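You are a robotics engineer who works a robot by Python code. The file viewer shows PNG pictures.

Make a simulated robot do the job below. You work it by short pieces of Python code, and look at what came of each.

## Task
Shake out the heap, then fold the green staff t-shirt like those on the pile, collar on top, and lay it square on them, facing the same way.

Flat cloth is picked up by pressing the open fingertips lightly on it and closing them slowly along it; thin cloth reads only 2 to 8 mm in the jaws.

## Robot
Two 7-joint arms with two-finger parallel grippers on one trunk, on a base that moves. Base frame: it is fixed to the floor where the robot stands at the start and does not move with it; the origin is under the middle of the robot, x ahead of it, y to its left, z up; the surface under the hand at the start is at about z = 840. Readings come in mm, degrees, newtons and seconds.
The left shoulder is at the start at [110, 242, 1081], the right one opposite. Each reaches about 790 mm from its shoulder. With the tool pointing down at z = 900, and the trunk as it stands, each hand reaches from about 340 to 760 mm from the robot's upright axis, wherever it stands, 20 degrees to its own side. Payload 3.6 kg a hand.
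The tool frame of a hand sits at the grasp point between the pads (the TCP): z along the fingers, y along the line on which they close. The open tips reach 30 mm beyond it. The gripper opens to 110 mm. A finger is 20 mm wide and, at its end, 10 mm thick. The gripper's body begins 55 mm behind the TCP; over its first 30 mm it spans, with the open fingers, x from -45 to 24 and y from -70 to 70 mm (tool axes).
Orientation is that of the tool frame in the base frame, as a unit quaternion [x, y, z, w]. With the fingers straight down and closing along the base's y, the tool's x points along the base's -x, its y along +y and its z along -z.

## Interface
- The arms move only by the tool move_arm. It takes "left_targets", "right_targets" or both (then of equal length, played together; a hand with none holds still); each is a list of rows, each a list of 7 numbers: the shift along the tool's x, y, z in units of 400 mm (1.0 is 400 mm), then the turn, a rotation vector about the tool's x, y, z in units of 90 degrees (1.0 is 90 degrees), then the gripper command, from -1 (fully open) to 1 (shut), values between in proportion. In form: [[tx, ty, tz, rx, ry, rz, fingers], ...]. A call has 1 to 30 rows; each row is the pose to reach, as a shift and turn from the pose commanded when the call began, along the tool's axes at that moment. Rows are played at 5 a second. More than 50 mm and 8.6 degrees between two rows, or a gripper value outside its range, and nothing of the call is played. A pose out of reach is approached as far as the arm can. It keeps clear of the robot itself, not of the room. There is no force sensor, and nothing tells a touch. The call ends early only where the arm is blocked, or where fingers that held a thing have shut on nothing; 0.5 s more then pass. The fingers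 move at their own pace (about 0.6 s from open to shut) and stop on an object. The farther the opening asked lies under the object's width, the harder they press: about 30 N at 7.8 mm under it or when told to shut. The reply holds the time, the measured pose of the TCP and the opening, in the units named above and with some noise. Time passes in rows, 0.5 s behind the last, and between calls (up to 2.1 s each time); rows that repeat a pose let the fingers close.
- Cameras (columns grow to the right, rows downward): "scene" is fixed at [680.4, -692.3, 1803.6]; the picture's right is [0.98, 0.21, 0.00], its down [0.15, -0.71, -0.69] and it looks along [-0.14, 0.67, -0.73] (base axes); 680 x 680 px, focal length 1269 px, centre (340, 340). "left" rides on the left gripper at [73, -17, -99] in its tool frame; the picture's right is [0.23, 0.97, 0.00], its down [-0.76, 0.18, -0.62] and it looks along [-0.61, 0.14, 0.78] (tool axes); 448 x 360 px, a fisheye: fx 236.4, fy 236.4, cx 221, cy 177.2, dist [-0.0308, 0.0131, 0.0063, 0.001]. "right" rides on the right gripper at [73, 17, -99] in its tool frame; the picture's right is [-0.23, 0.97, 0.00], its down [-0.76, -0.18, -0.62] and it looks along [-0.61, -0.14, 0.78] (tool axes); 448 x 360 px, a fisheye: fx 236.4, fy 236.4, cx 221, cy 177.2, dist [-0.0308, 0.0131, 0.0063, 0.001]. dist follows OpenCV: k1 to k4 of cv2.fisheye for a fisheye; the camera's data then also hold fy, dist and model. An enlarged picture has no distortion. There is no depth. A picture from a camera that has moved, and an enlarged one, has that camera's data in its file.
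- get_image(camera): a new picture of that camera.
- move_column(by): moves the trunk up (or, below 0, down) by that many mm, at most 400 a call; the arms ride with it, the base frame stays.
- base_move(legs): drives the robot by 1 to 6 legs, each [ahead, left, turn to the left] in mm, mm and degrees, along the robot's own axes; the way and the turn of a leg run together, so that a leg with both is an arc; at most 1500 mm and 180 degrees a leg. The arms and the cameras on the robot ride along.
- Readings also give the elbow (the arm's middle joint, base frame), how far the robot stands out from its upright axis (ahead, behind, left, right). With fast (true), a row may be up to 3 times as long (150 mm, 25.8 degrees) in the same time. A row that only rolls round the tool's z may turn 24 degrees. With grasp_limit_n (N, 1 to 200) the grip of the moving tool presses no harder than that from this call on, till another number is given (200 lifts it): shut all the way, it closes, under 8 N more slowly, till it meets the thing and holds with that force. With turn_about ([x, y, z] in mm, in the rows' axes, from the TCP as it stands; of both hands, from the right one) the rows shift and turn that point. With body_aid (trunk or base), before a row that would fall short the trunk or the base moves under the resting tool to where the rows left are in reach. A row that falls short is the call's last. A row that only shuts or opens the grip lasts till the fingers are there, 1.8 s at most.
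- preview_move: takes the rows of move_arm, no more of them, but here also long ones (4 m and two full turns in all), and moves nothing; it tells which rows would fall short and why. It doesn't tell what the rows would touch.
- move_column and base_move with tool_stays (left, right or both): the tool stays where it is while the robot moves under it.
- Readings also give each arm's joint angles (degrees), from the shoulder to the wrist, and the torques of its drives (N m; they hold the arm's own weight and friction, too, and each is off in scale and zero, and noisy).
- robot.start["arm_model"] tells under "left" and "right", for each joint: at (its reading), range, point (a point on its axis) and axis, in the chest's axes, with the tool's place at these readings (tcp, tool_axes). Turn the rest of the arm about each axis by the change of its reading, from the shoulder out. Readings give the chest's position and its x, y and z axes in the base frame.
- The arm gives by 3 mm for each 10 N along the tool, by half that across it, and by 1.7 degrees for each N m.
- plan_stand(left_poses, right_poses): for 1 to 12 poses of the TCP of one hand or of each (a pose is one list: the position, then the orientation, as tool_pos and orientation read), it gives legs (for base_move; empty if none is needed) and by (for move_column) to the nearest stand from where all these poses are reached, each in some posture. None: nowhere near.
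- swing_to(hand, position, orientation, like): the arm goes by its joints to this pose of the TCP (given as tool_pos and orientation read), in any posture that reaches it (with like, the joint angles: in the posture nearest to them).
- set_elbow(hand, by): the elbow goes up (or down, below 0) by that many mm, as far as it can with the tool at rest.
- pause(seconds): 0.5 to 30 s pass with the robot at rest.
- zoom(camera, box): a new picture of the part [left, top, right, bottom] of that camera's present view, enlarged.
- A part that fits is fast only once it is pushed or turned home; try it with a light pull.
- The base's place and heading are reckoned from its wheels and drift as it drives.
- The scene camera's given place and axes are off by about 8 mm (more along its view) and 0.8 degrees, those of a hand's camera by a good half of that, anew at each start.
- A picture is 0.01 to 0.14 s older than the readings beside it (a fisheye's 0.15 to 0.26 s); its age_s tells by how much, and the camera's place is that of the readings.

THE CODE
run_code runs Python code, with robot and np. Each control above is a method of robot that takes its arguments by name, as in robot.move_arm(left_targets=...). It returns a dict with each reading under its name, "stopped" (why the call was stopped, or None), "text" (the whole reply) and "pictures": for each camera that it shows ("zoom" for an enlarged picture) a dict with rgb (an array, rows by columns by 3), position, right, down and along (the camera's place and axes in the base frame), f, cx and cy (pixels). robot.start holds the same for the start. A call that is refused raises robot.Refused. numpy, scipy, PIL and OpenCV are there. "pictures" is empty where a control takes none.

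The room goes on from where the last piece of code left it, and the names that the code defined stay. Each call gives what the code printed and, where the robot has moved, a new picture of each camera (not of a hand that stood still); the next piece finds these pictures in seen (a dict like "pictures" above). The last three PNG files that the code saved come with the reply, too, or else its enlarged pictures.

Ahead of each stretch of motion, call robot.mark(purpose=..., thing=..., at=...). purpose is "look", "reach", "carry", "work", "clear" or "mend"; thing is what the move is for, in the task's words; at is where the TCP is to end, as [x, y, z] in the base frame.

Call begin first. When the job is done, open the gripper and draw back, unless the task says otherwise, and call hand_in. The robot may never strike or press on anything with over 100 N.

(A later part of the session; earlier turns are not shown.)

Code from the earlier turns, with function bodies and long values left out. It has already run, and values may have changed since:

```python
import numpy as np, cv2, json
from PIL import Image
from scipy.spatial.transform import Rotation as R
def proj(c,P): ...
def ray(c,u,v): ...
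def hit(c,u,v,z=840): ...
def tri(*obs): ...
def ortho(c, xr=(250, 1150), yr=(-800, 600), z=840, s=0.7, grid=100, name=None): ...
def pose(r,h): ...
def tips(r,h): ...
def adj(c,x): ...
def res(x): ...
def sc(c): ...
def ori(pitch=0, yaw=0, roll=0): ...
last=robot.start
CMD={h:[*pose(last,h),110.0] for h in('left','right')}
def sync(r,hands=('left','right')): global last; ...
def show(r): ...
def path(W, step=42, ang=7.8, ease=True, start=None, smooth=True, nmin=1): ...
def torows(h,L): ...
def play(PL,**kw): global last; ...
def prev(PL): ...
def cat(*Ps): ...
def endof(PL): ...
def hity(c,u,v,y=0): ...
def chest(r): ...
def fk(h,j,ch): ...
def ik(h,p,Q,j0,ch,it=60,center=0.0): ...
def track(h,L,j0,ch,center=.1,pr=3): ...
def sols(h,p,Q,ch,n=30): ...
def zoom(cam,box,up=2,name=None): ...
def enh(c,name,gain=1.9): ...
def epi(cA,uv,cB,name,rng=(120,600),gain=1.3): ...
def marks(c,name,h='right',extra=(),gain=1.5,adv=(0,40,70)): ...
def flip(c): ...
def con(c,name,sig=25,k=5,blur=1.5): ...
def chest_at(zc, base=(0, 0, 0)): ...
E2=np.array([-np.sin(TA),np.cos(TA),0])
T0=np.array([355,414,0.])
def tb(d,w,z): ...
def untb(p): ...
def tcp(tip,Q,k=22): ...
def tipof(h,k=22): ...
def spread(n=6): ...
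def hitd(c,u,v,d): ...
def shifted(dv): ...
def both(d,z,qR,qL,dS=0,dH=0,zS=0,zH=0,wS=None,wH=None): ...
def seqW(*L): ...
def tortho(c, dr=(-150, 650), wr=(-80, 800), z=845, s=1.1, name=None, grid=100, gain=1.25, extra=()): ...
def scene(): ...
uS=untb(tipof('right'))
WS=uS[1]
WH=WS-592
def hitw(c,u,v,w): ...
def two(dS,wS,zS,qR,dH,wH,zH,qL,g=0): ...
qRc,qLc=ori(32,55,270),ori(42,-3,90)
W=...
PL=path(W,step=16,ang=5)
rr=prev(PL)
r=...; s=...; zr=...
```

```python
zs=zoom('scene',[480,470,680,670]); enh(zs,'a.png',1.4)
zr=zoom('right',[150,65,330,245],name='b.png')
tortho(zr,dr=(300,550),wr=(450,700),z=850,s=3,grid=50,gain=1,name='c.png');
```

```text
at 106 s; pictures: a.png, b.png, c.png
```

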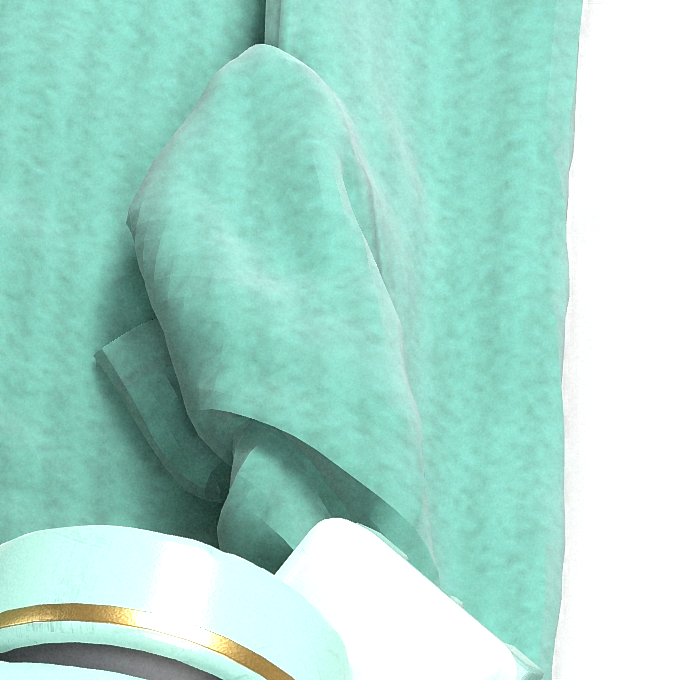

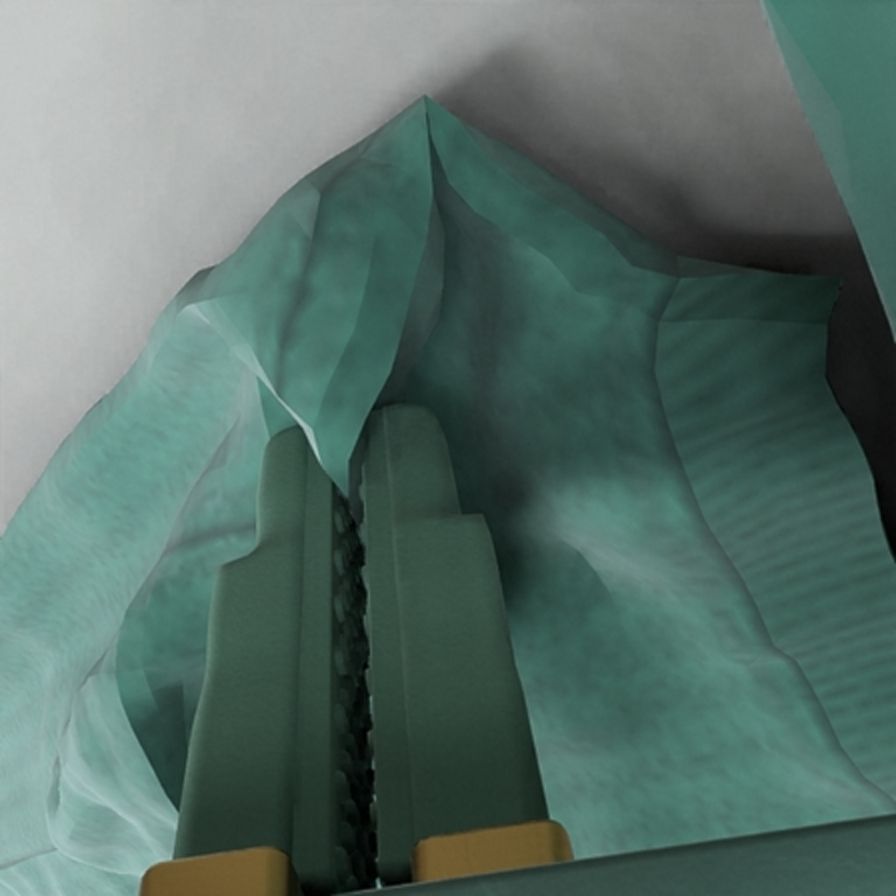

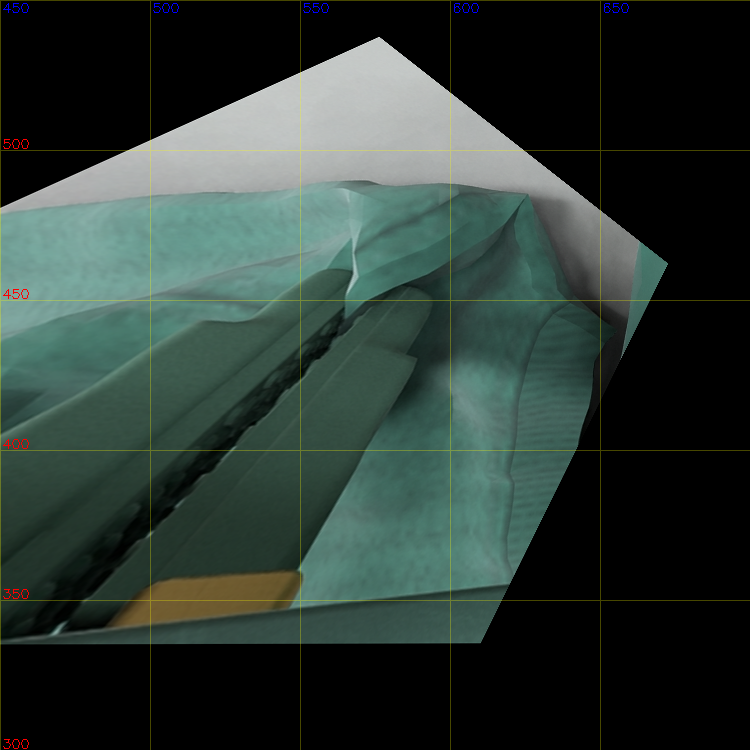

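```python
PL=path(seqW(two(472,599,870,qRc,378,12,868,qLc)),step=12)
rel=two(472,599,870,qRc,378,12,868,qLc,24)
PL=cat(PL,{h:[rel[h]]*3 for h in rel})
r=play(PL); show(r)
robot.mark(purpose='clear',thing='green staff t-shirt, far flap',at=list(map(float,np.round(tb(380,520,990)))))
def back(h,k,up=0,g=None):
    p,Q,gg=CMD[h]; return (p-Q.apply([0,0,k])+[0,0,up],Q,gg if g is None else g)
qRd=ori(15,35,270)
W={'right':[back('right',55),(tb(385,520,1000),qRd,50)],'left':[back('left',55),(tb(230,10,1000),ori(30,-3,70),50)]}
PL=path(W,step=30); rr=prev(PL)
if 'every row' in rr['text']:
    r=play(PL); show(r); s=scene(); tortho(s,name='a.png'); zr=zoom('right',[120,20,340,240],name='b.png')
```

```text
t 112.2 stopped: None base [77.8, 11.2, 0.2] chest [162.4, 9.9, 1106.1] trunk [-219.0, 544.0] out [740.0, 300.0, 560.0, 470.0]
  left [716.6 379.7 884.4] z [ 0.67 -0.03 -0.74] y [ 0.74 -0.04  0.67] gap 24.4 j [53.2, 53.6, -33.9, 98.5, 68.8, -78.5, -41.8] el [327.0, 493.0, 965.1]
  right [ 782.3 -222.3  888.4] z [ 0.3   0.44 -0.85] y [-0.49 -0.69 -0.53] gap 24.4 j [91.2, 35.5, -76.1, 59.4, -104.7, 75.7, 32.4] el [447.0, -390.1, 1052.1]
9 rows: every row is in reach
t 114.5 stopped: None base [77.7, 11.2, 0.2] chest [162.4, 10.0, 1106.1] trunk [-219.0, 544.0] out [680.0, 300.0, 610.0, 440.0]
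  left [ 583.5  389.9 1000.2] z [ 0.5  -0.03 -0.86] y [0.83 0.3  0.47] gap 48.2 j [62.8, 75.9, -31.5, 121.5, 106.8, -104.4, -1.7] el [265.9, 550.0, 1062.1]
  right [ 707.  -128.3 1000. ] z [ 0.21  0.15 -0.96] y [-0.79 -0.55 -0.26] gap 48.4 j [110.1, 29.6, -85.5, 80.2, -120.9, 101.2, 74.7] el [464.8, -361.0, 1138.0]
at 114 s; pictures: scene, right, left, a.png, b.png
```

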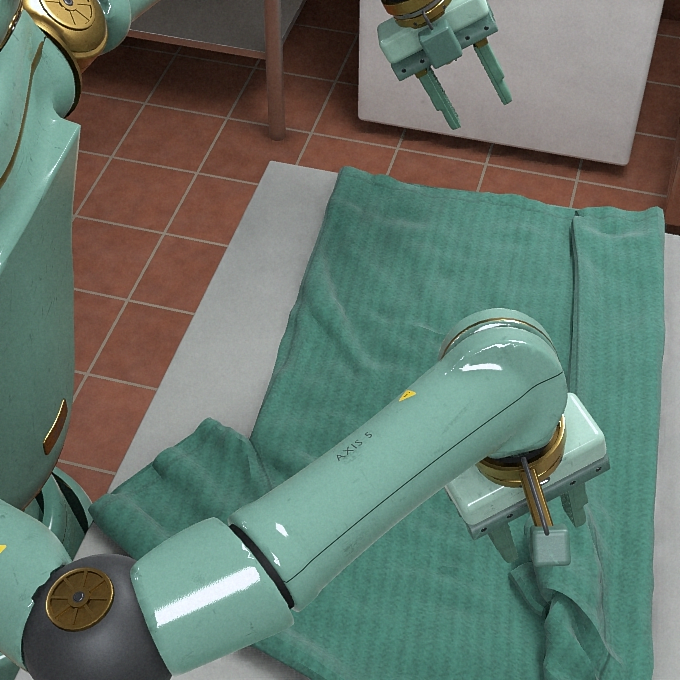

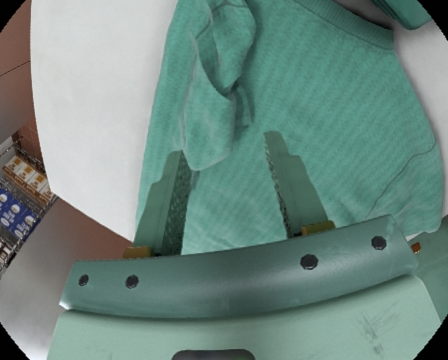

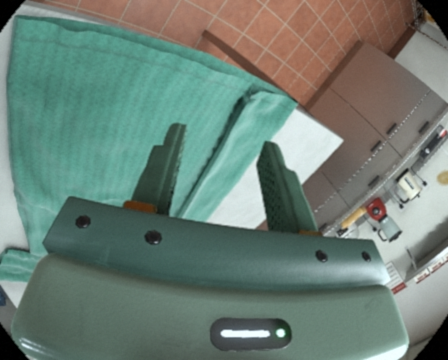

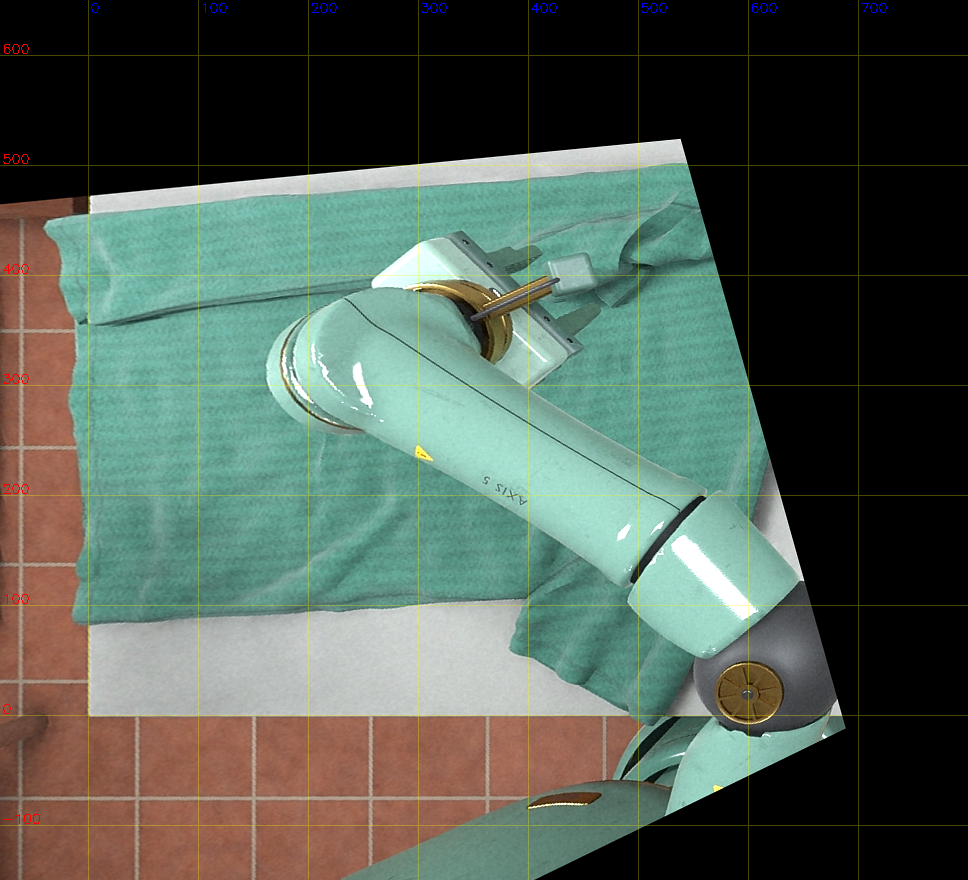

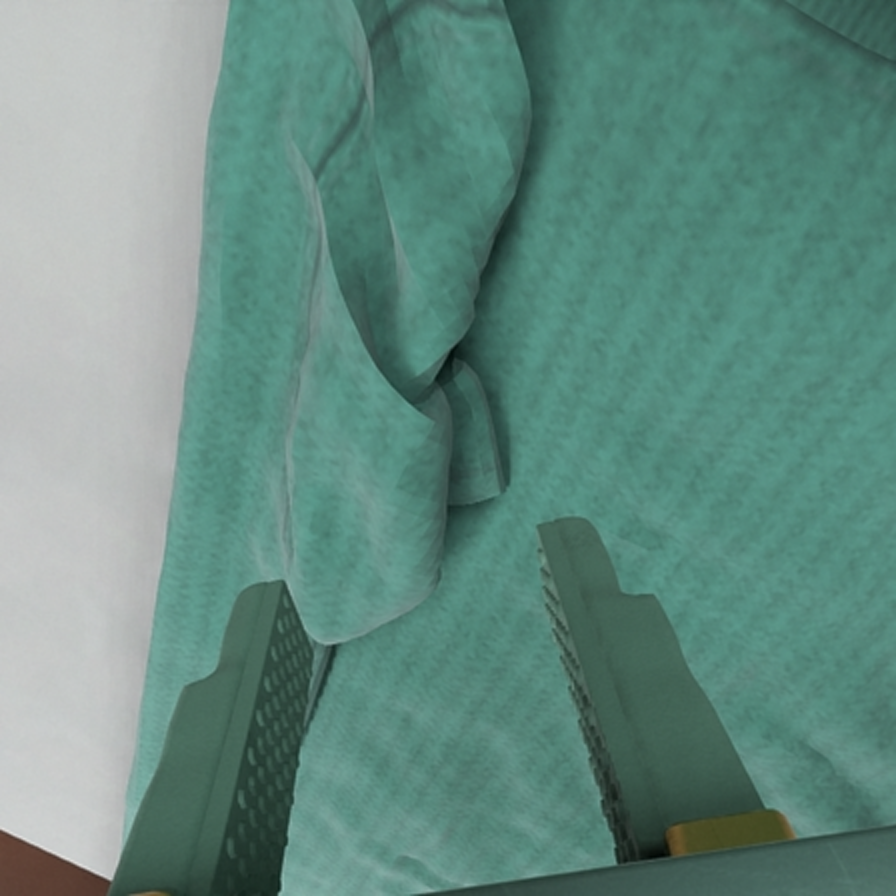

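```python
zr=zoom('right',[190,50,280,160]); zs=zoom('scene',[490,540,620,670])
Image.fromarray(np.hstack([cv2.resize(np.clip(zs['rgb']*1.4,0,255).astype(np.uint8),(896,896)),np.clip(zr['rgb']*1.3,0,255).astype(np.uint8)])).save('a.png')
Image.fromarray(np.clip(zs['rgb']*1.4,0,255).astype(np.uint8)).save('b.png')
enh(zr,'c.png',1.2)
```

```text
at 114 s; pictures: a.png, b.png, c.png
```

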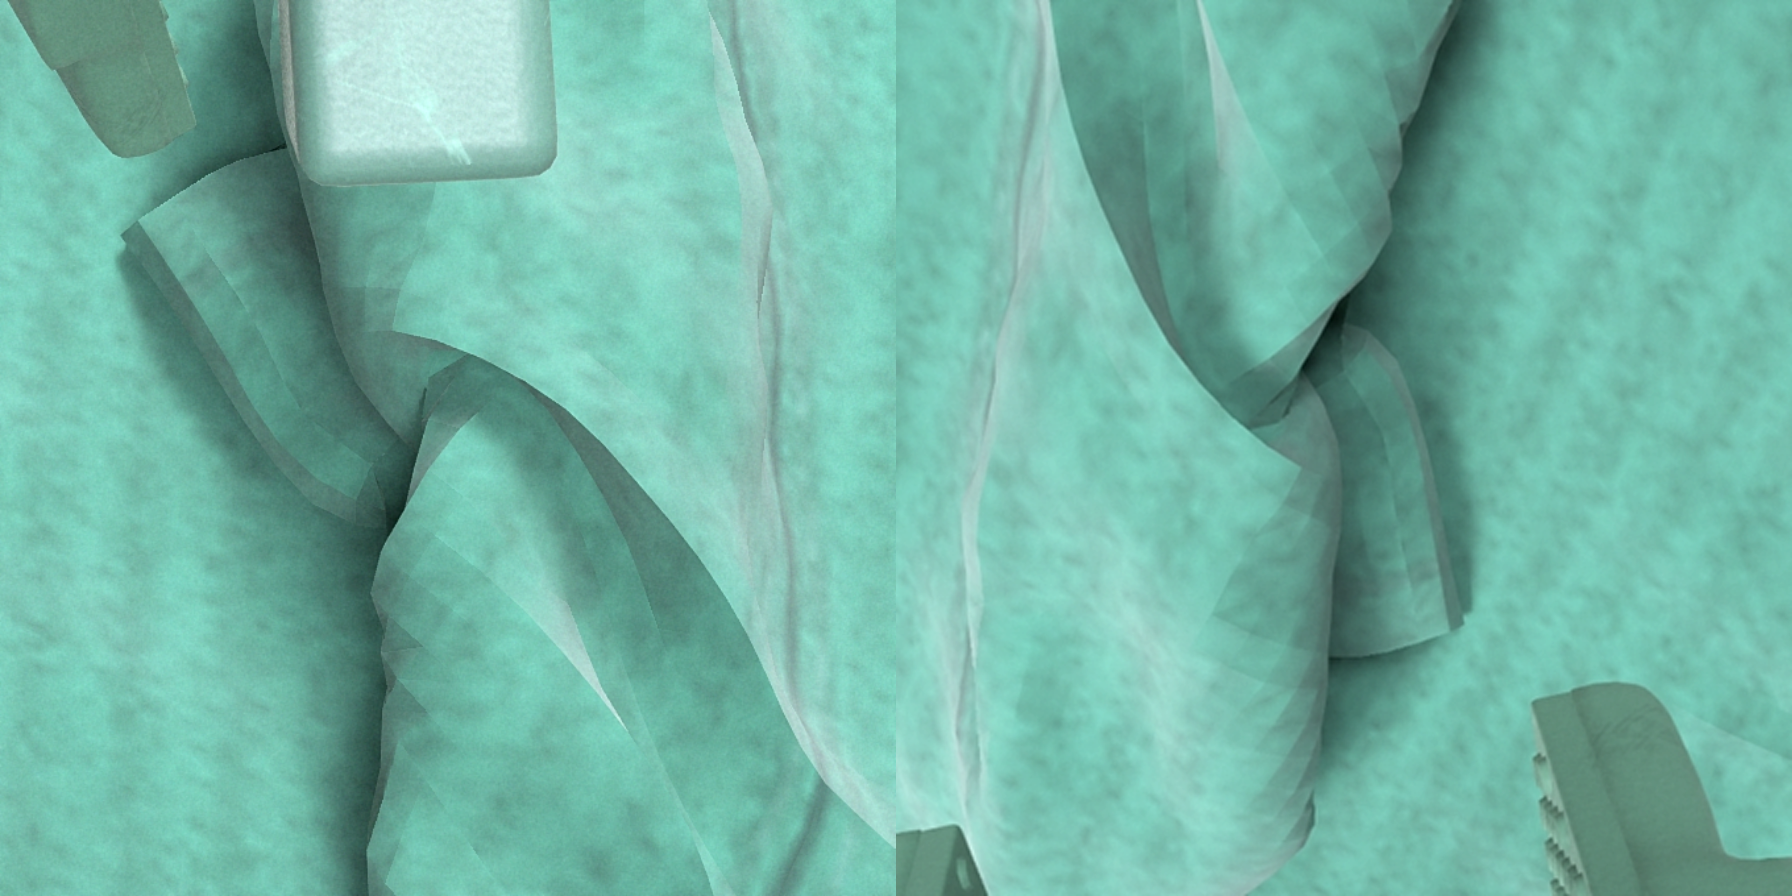

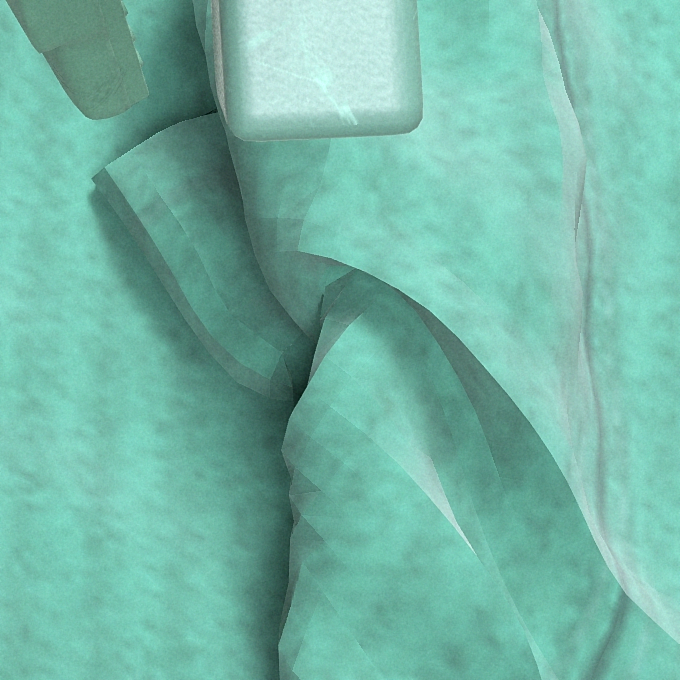

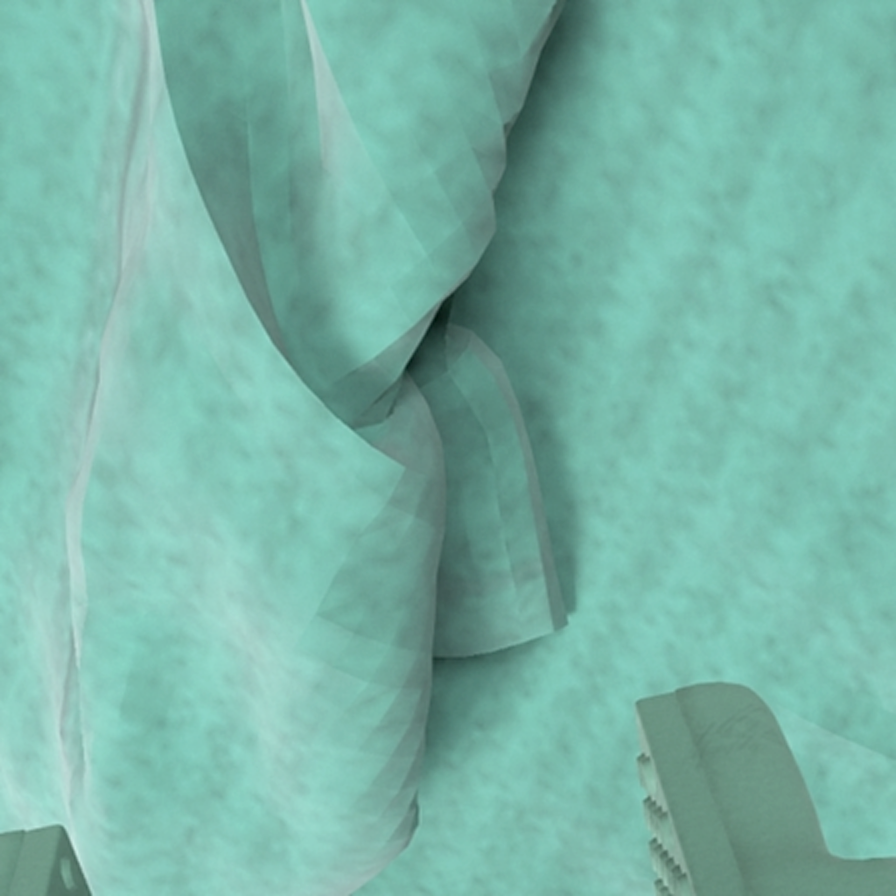

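```python
for nm,a,b in(('cuff corner',(93,179),(567,625)),('cuff bend',(280,398),(458,326)),('bunch tip',(299,250),(405,467)),('ridge',(476,555),(300,0)),('nose',(358,270),(355,427)),('seam',(575,245),(72,500))):
    p,e=tri((zs,*a),(zr,*b)); print(nm,np.round(untb(p),1),np.round(e,1))
for nm,a in(('cuff corner',(93,179)),('bend',(280,398)),('open edge',(215,113))): print(nm,[np.round(untb(hit(zs,*a,z))) for z in(848,855,862)])
for nm,a in(('cuff corner',(567,625)),('bend',(458,326)),('open edge',(436,657))): print(nm,[np.round(untb(hit(zr,*a,z))) for z in(848,855,862)])
print(untb(zr['position']))
```

```text
cuff corner [367.6 478.3 851.5] [4.4 4.4]
cuff bend [405.1 490.6 811.6] [2.4 2.4]
bunch tip [402.5 475.  833.3] [3. 3.]
ridge [441.2 530.9 845.5] [0.6 0.6]
nose [413.  471.9 825.3] [2.9 2.9]
seam [451.8 435.8 811.7] [10. 10.]
cuff corner [array([370., 480., 848.]), array([370., 485., 855.]), array([370., 489., 862.])]
bend [array([407., 513., 848.]), array([407., 517., 855.]), array([407., 521., 862.])]
open edge [array([387., 462., 848.]), array([387., 467., 855.]), array([387., 471., 862.])]
cuff corner [array([364., 472., 848.]), array([365., 476., 855.]), array([366., 480., 862.])]
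bend [array([402., 505., 848.]), array([402., 508., 855.]), array([402., 511., 862.])]
open edge [array([380., 455., 848.]), array([380., 459., 855.]), array([381., 464., 862.])]
[ 397.24547274  602.87322414 1090.6       ]
at 114 s; pictures: none, as the robot has not moved
```

```python
def qclose(ang,pitch=0):
    # tool straight down, closing line at ang degrees from the table's long axis (towards the robot on the right), right hand's present roll family
    return ori(pitch,90-3.5-ang,270)
def foot(im,dr,wr,s,ctr,Q,gap,col):
    for s_ in(-1,1):
        P=[untb(tb(*ctr,850)+Q.apply([x,s_*(gap/2+t),0])) for x,t in((-10,0),(10,0),(10,10),(-10,10))]
        U=np.array([[(p[1]-wr[0])*s,(dr[1]-p[0])*s] for p in P]).astype(np.int32); cv2.polylines(im,[U],True,col,2)
zr=zoom('right',[170,0,310,190])
dr,wr=(300,520),(360,620)
im=tortho(zr,dr,wr,z=855,s=3.6,grid=20,gain=1.15)
foot(im,dr,wr,3.6,(370,478),qclose(0),40,(255,0,0)); foot(im,dr,wr,3.6,(372,478),qclose(-20),40,(0,0,255))
Image.fromarray(im).save('a.png'); print(qclose(0).apply([0,1,0]),qclose(0).apply([1,0,0]))
for a in(0,-20,20):
    PL=path({'right':[(tb(372,478,900),qclose(a),40),(tb(372,478,876),qclose(a),40)]}); prev(PL); print(np.round(track('right',PL['right'],last['right_joint angles'],chest(last),pr=0)))
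```

```text
[-0.06104854 -0.9981348   0.        ] [ 0.9981348  -0.06104854  0.        ]
9 rows: every row is in reach
[ 107.   15. -104.   65. -110.   95.   24.]
11 rows: every row is in reach
[ 107.   14. -104.   65. -109.   95.    4.]
7 rows: every row is in reach
[ 107.   15. -104.   65. -110.   96.   44.]
at 114 s; pictures: scene, a.png
```

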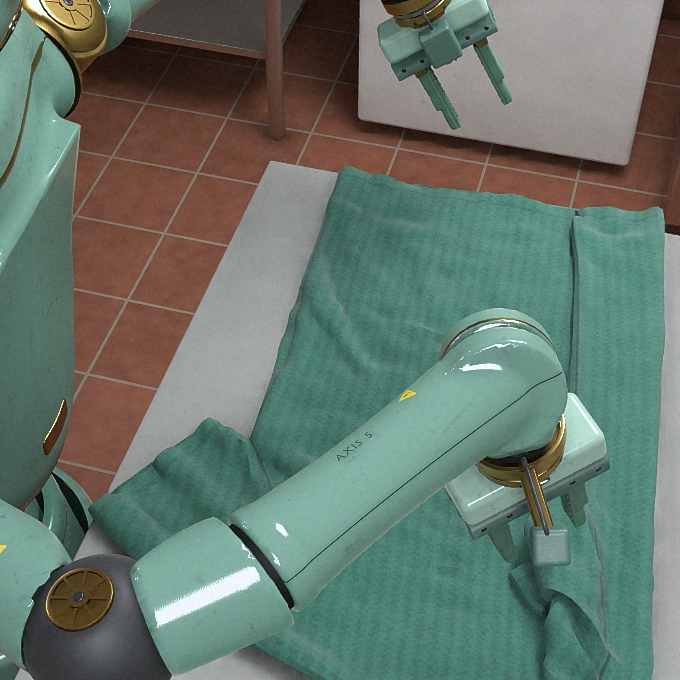

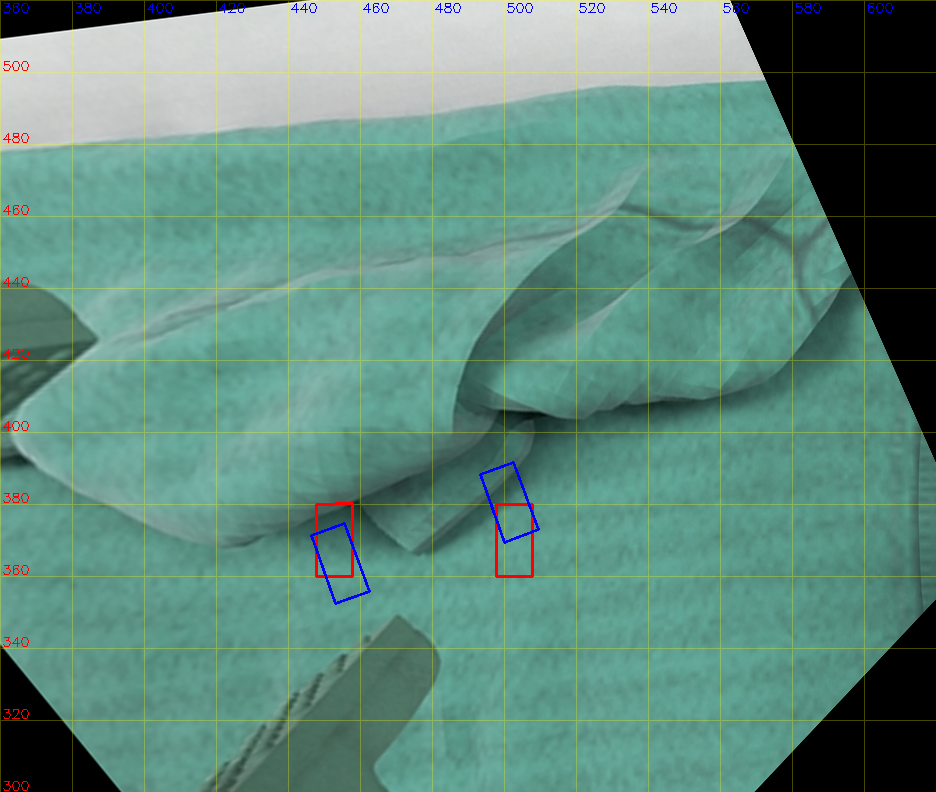

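```python
qs=qclose(42); print(untb(T0+qs.apply([0,1,0])))
robot.mark(purpose='reach',thing='green staff t-shirt, cuff of the far sleeve',at=list(map(float,np.round(tb(374,486,877)))))
PL=path({'right':[(tb(370,492,930),qs,30),(tb(368,492,892),qs,30)]},step=30); rr=prev(PL)
r=play(PL); show(r)
zr=zoom('right',[160,70,300,210],name='a.png')
```

```text
[-0.66913061  0.74314483  0.        ]
5 rows: every row is in reach
t 116.0 stopped: None base [77.8, 11.2, 0.2] chest [162.5, 10.1, 1106.1] trunk [-219.0, 544.0] out [680.0, 300.0, 610.0, 380.0]
  left [ 583.7  390.1 1000.2] z [ 0.5  -0.03 -0.86] y [0.83 0.3  0.47] gap 48.2 j [62.8, 75.9, -31.5, 121.5, 106.8, -104.5, -1.7] el [267.2, 550.1, 1062.2]
  right [692.4 -99.1 892. ] z [-0.  0. -1.] y [-0.71 -0.7   0.  ] gap 31.4 j [103.9, 18.3, -94.9, 68.8, -120.1, 103.6, 63.5] el [487.0, -302.0, 1103.0]
at 116 s; pictures: scene, right, a.png
```

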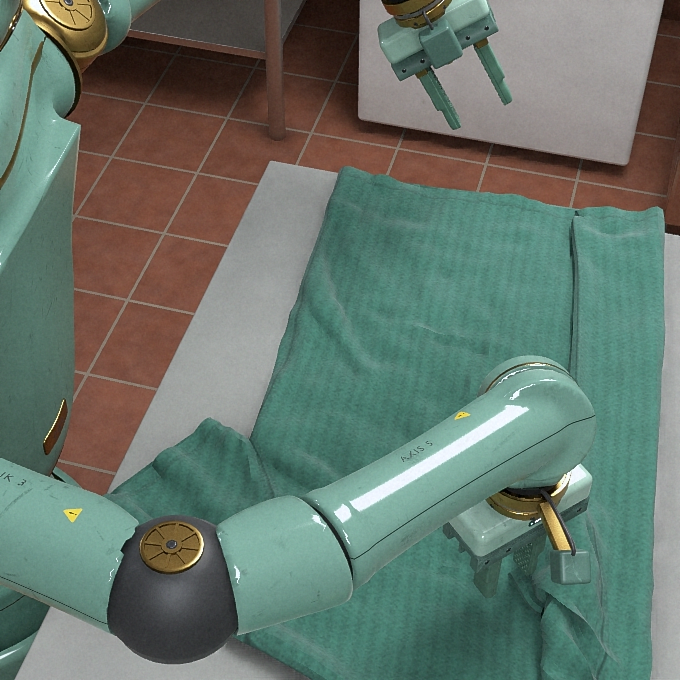

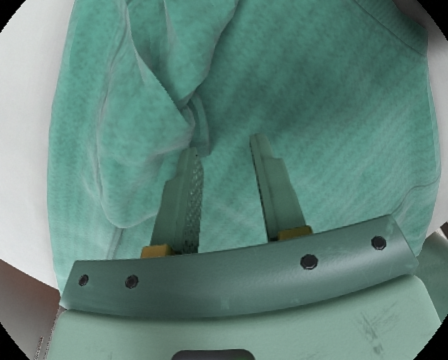

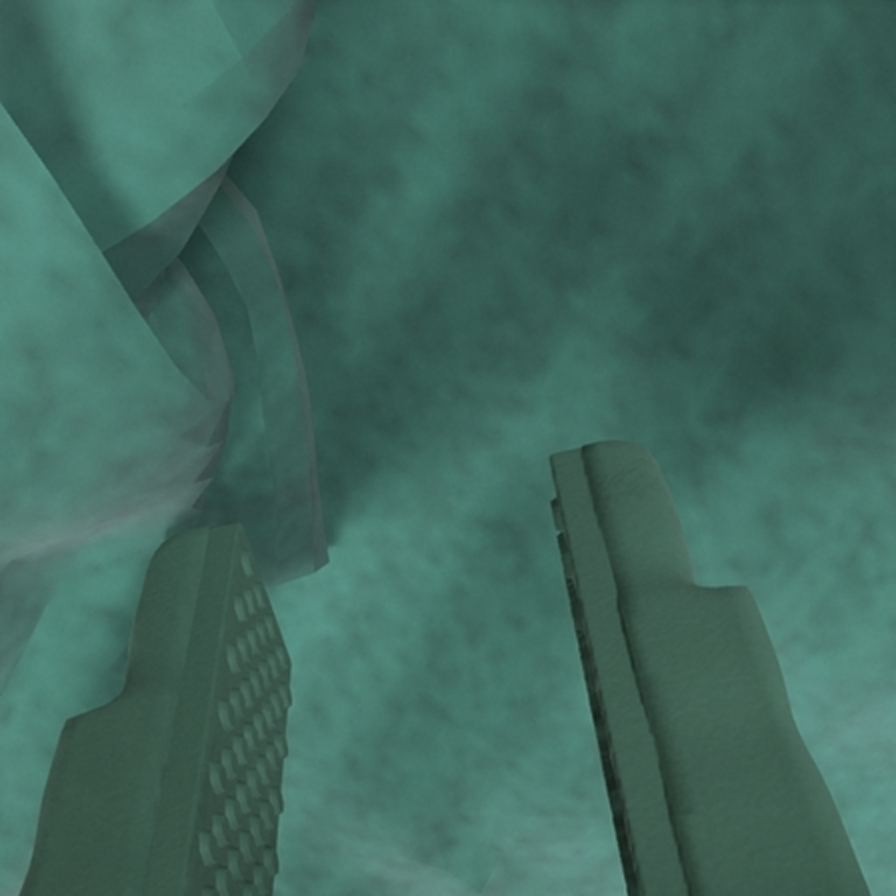

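```python
for nm,a in(('corner',(327,562)),('fold mid',(308,390)),('bend',(257,210))): print(nm,[np.round(untb(hit(zr,*a,z)),1) for z in(846,850,855,862)])
for nm,a in(('far tip cam side',(240,523)),('far tip other',(291,662)),('near tip cam side',(551,455))): print(nm,np.round(untb(hit(zr,*a,862)),1))
p,Q=pose(last,'right')
print([np.round(untb(p+Q.apply([x,y,30])),1) for x,y in((10,-15.7),(-10,-15.7),(10,15.7))])
```

```text
corner [array([364.1, 471.4, 846. ]), array([365.4, 473.7, 850. ]), array([367. , 476.5, 855. ]), array([369.3, 480.4, 862. ])]
fold mid [array([378.9, 490.1, 846. ]), array([379.8, 491.8, 850. ]), array([380.9, 494. , 855. ]), array([382.5, 497. , 862. ])]
bend [array([394.6, 504.5, 846. ]), array([395. , 505.8, 850. ]), array([395.6, 507.5, 855. ]), array([396.4, 509.8, 862. ])]
far tip cam side [380.1 479.2 862. ]
far tip other [365.1 466.1 862. ]
near tip cam side [357.  505.4 862. ]
[array([385.9, 486.5, 861.9]), array([371.1, 473.1, 862. ]), array([364.9, 509.9, 862. ])]
at 116 s; pictures: none, as the robot has not moved
```

```python
PL=path({'right':[(tb(372,492.5,884),qs,31),(tb(376.5,492.7,881),qs,31),(tb(376.5,492.7,875),qs,31)]},step=5,ease=False)
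r=play(PL); show(r); print(untb(pose(r,'right')[0]),r['right_joint torques'])
zr=zoom('right',[160,70,300,210],name='a.png'); zs=zoom('scene',[460,530,580,650]); enh(zs,'b.png',1.5)
```

```text
t 117.5 stopped: None base [77.8, 11.2, 0.2] chest [162.3, 10.0, 1106.1] trunk [-219.0, 544.0] out [680.0, 300.0, 610.0, 380.0]
  left [ 583.6  390.  1000.2] z [ 0.5  -0.03 -0.86] y [0.83 0.3  0.47] gap 48.2 j [62.8, 75.9, -31.5, 121.5, 106.8, -104.4, -1.7] el [267.2, 550.1, 1062.2]
  right [700.1 -99.9 875.5] z [-0.  0. -1.] y [-0.71 -0.7   0.  ] gap 31.4 j [102.1, 17.1, -95.2, 65.6, -120.3, 101.8, 62.4] el [488.1, -296.1, 1093.1]
[375.8291634  491.87362192 875.5       ] [18.05, 0.39, 5.44, 0.07, -0.08, 0.01, -0.03]
at 118 s; pictures: scene, right, a.png, b.png
```

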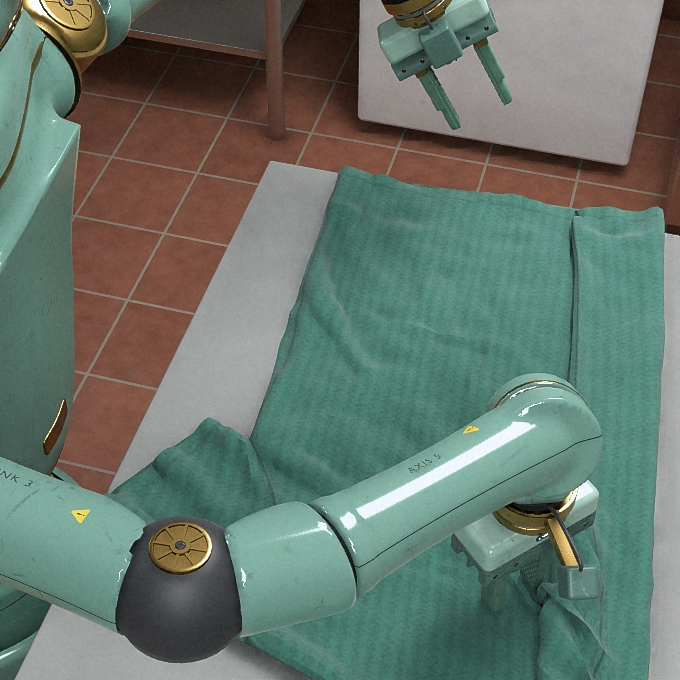

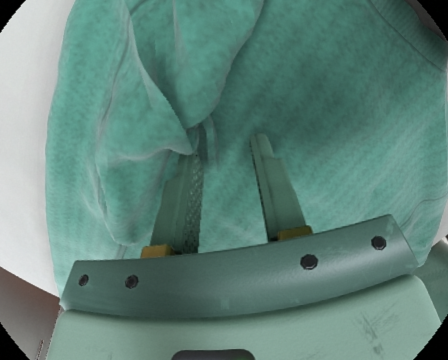

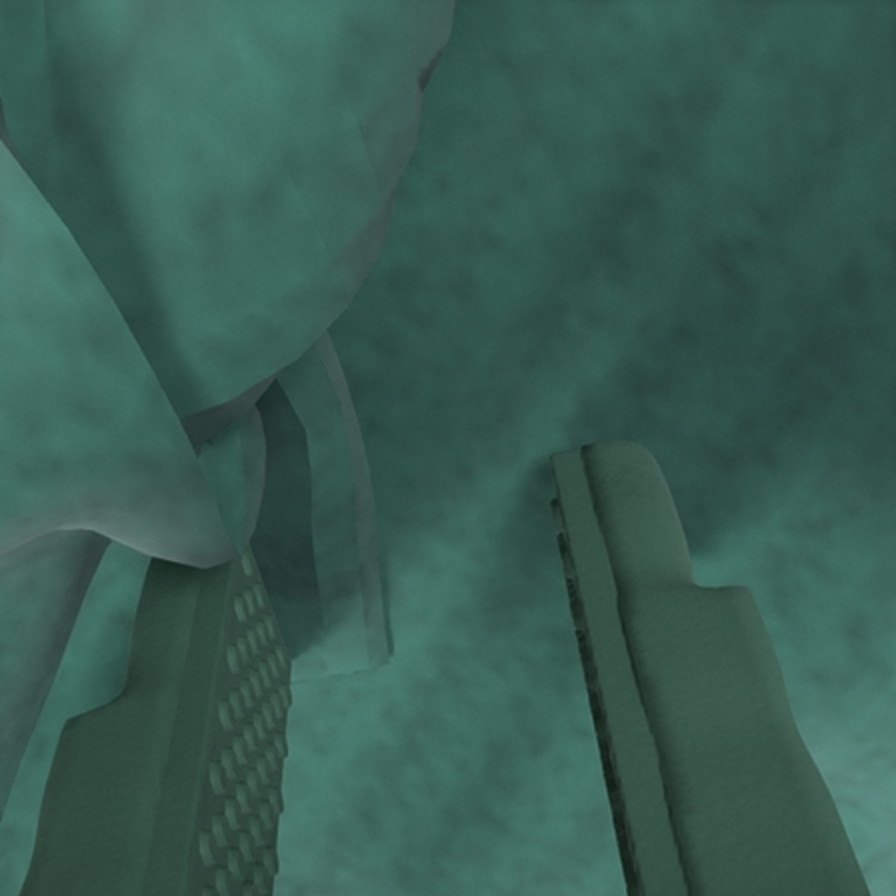

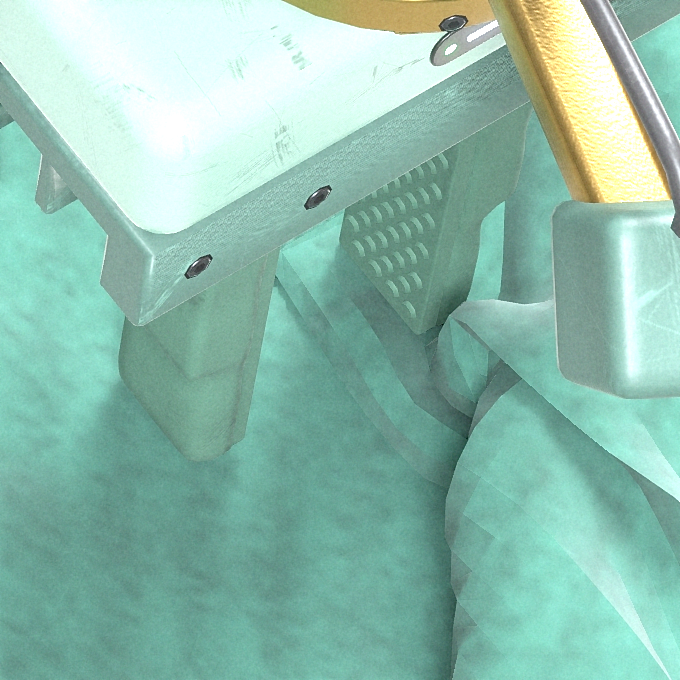

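```python
p0=tb(376.5,492.7,874.3); ydir=qs.apply([0,1,0])
PL={'right':[(p0-ydir*5*(31-g)/31,qs,g) for g in(31,26,21,16,11,5,0,0)]}
r=play(PL); print(r['right_finger_gap'],untb(pose(r,'right')[0]))
robot.mark(purpose='work',thing='green staff t-shirt, draw the far sleeve flat',at=list(map(float,np.round(tb(300,510,885)))))
PL=path({'right':[(tb(362,494,893),qs,0)]},step=10); r=play(PL); show(r)
zr=zoom('right',[130,40,330,240],name='a.png')
```

```text
2.0 [379.63245212 488.53520988 874.8       ]
t 126.0 stopped: None base [77.8, 11.3, 0.2] chest [162.5, 10.2, 1105.9] trunk [-219.0, 544.0] out [670.0, 300.0, 610.0, 390.0]
  left [ 583.7  390.  1000.2] z [ 0.5  -0.03 -0.86] y [0.83 0.3  0.47] gap 48.2 j [62.8, 75.9, -31.5, 121.5, 106.8, -104.4, -1.7] el [267.2, 550.1, 1062.2]
  right [ 686.6 -101.1  893.2] z [-0.  0. -1.] y [-0.71 -0.7  -0.  ] gap 2.0 j [104.0, 19.6, -94.8, 71.3, -120.1, 103.6, 64.7] el [485.0, -308.7, 1102.9]
at 126 s; pictures: scene, right, a.png
```

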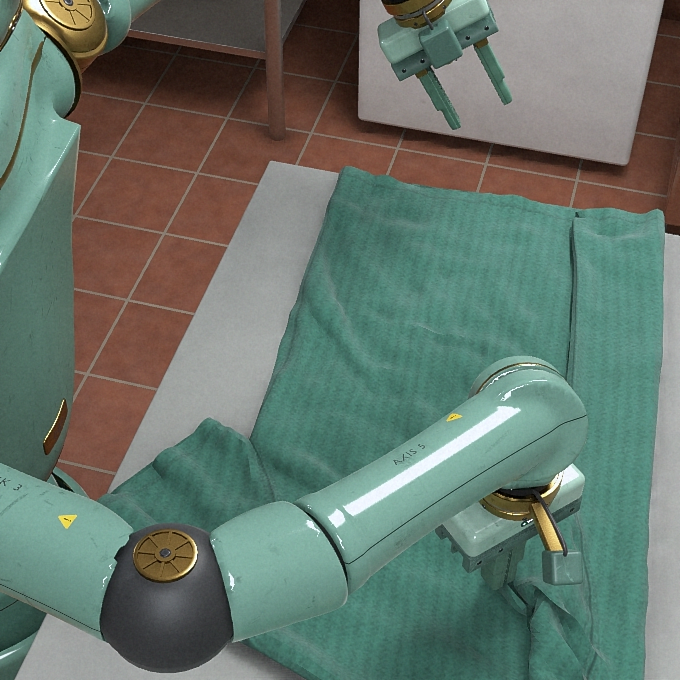

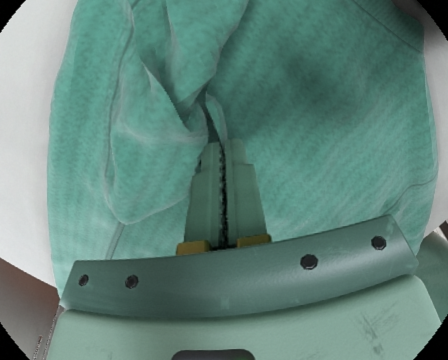

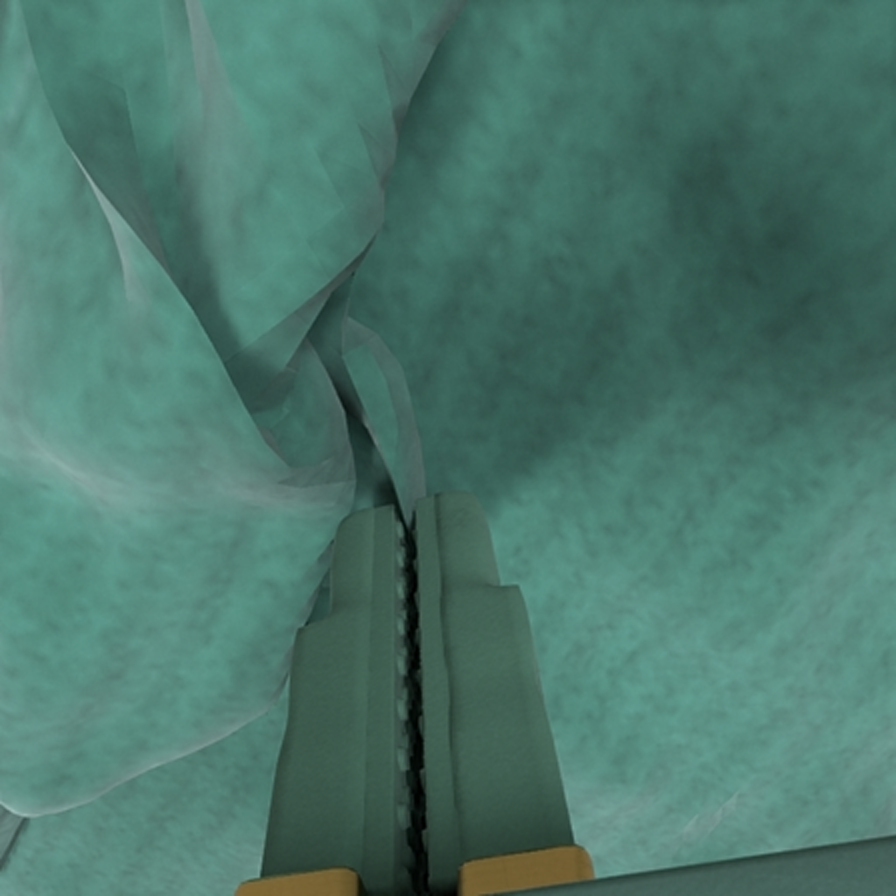

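```python
qs2=qclose(58)
PL=path({'right':[(tb(368,490,945),qclose(46),0),(tb(340,493,945),qclose(52),0),(tb(308,496,905),qs2,0)]},step=18); rr=prev(PL)
r=play(PL); show(r); s=scene(); tortho(s,name='a.png'); tortho(robot.get_image(camera='right')['pictures']['right'],dr=(200,550),wr=(300,700),z=850,s=2,grid=50,gain=1,name='b.png');
```

```text
9 rows: every row is in reach
t 128.4 stopped: None base [77.8, 11.3, 0.2] chest [162.5, 10.2, 1105.9] trunk [-219.0, 544.0] out [610.0, 300.0, 610.0, 420.0]
  left [ 583.6  390.  1000.3] z [ 0.5  -0.03 -0.86] y [0.83 0.3  0.47] gap 48.2 j [62.8, 75.9, -31.5, 121.5, 106.8, -104.4, -1.7] el [267.2, 550.1, 1062.2]
  right [631.4 -99.5 905.5] z [ 0.  0. -1.] y [-0.88 -0.48 -0.  ] gap 2.0 j [104.1, 26.2, -92.2, 89.3, -123.3, 106.8, 90.5] el [474.0, -343.1, 1105.0]
at 128 s; pictures: scene, right, a.png, b.png
```

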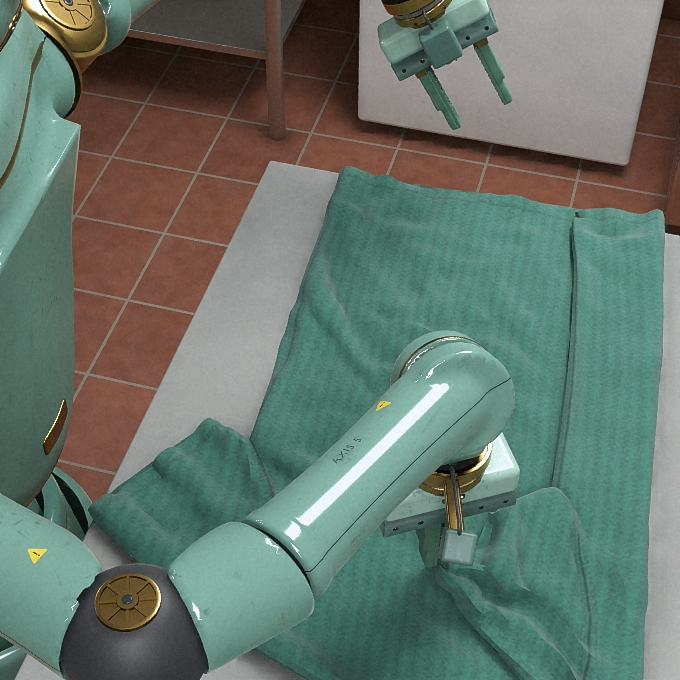

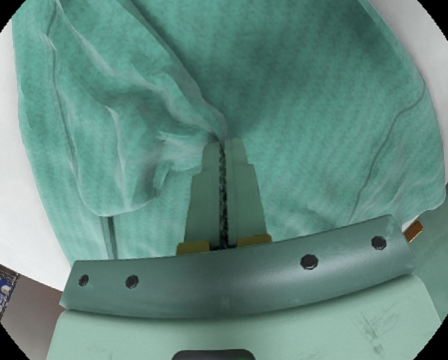

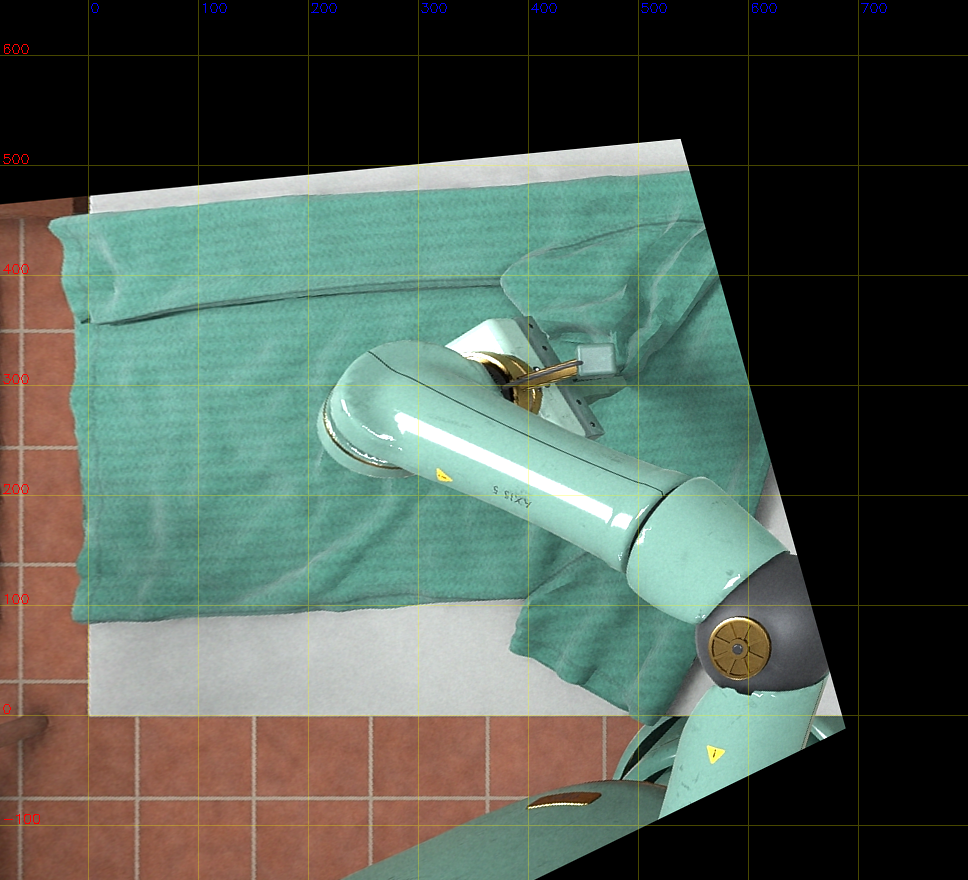

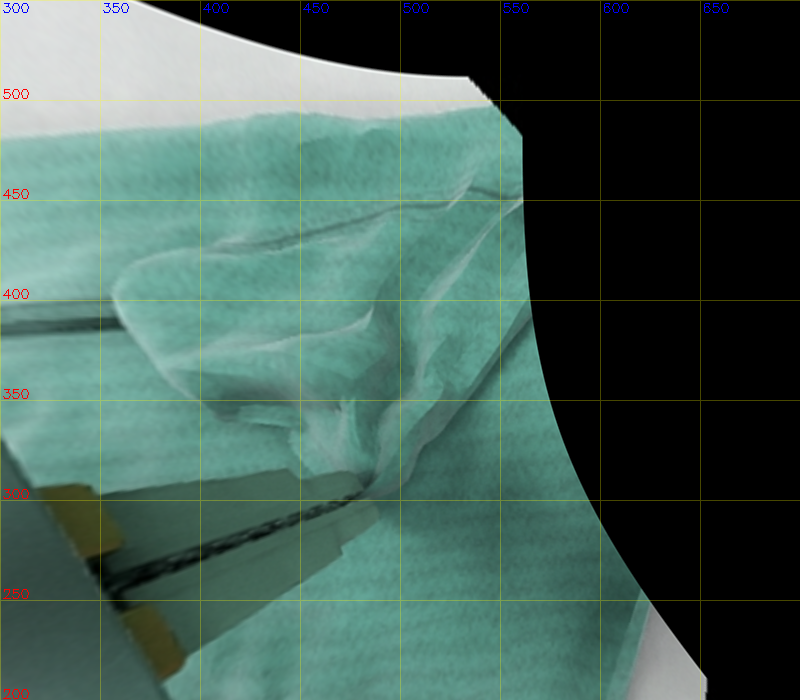

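```python
pe=tb(293,500,884)
PL=cat(path({'right':[(pe,qs2,0)]},step=14),{'right':[(pe,qs2,26)]*3})
r=play(PL)
robot.mark(purpose='clear',thing='green staff t-shirt, far sleeve',at=list(map(float,np.round(tb(230,540,985)))))
PL=path({'right':[(tb(288,501,915),qs2,30),(tb(230,540,985),qclose(40),44)]},step=30); r=play(PL); show(r)
s=scene(); tortho(s,name='a.png')
def qpitch(Q,p):  # tilt the tips away from the robot, about the table's long axis
    return R.from_rotvec(-E2*np.radians(p))*Q
print(qpitch(qclose(25),50).apply([0,0,1]))
for bx in(-20,0):
    ch=chest_at(1106,(bx,11,0)); print(bx,ch[0])
    for h,tip,Q in(('right',tb(15,526,850),qclose(25)),('right',tb(210,510,1060),qpitch(qclose(20),25)),('right',tb(405,497,872),qpitch(qclose(10),45)),('left',tb(88,25,850),ori(0,-3.5,90)),('left',tb(170,22,950),ori(8,-3.5,90)),('left',tb(250,15,865),ori(10,-3.5,90))):
        j,ep,ea,pts=ik(h,tcp(tip,Q),Q,last[h+'_joint angles'],ch,it=80,center=.1); print('  ',h,np.round(j),round(ep),round(ea),np.round(pts[3]))
```

```text
t 131.4 stopped: None base [77.8, 11.3, 0.2] chest [162.5, 10.2, 1105.9] trunk [-219.0, 544.0] out [550.0, 300.0, 610.0, 480.0]
  left [ 583.6  390.  1000.1] z [ 0.5  -0.03 -0.86] y [0.83 0.3  0.47] gap 48.2 j [62.8, 75.9, -31.5, 121.5, 106.8, -104.4, -1.7] el [265.8, 549.9, 1061.9]
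  right [ 551.  -138.6  985. ] z [-0.  0. -1.] y [-0.69 -0.73 -0.  ] gap 42.3 j [114.6, 38.8, -90.1, 111.1, -116.8, 114.2, 78.1] el [438.1, -404.9, 1153.0]
[ 0.76461562 -0.04676589 -0.64278761]
-20 [  66.6   11.  1106. ]
   right [ 103.   38.  -99.  136. -128.  101.   95.] 0 0 [ 349. -399. 1095.]
   right [ 130.   32.  -94.  106. -124.  106.   63.] 0 0 [ 338. -370. 1223.]
   right [ 105.   18. -108.   73. -147.   65.   70.] 0 0 [ 390. -303. 1100.]
   left [  63.   69.  -49.  113.  120. -121.  -15.] 0 0 [ 198.  537. 1030.]
   left [  85.   61.  -54.   99.  127. -131.  -13.] 0 0 [ 255.  513. 1062.]
   left [  74.   46.  -45.   79.  102. -120.  -32.] 0 0 [ 297.  462. 1003.]
0 [  86.6   11.  1106. ]
   right [ 103.   38.  -99.  139. -129.  102.   99.] 0 0 [ 370. -398. 1093.]
   right [ 131.   33.  -93.  110. -124.  108.   66.] 0 0 [ 354. -376. 1225.]
   right [ 107.   21. -110.   80. -149.   67.   74.] 0 0 [ 407. -314. 1107.]
   left [  60.   72.  -46.  117.  120. -119.  -14.] 0 0 [ 201.  544. 1036.]
   left [  83.   64.  -53.  104.  128. -130.  -11.] 0 0 [ 259.  523. 1063.]
   left [  72.   50.  -45.   85.  105. -120.  -29.] 0 0 [ 301.  477. 1004.]
at 131 s; pictures: scene, right, a.png
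```

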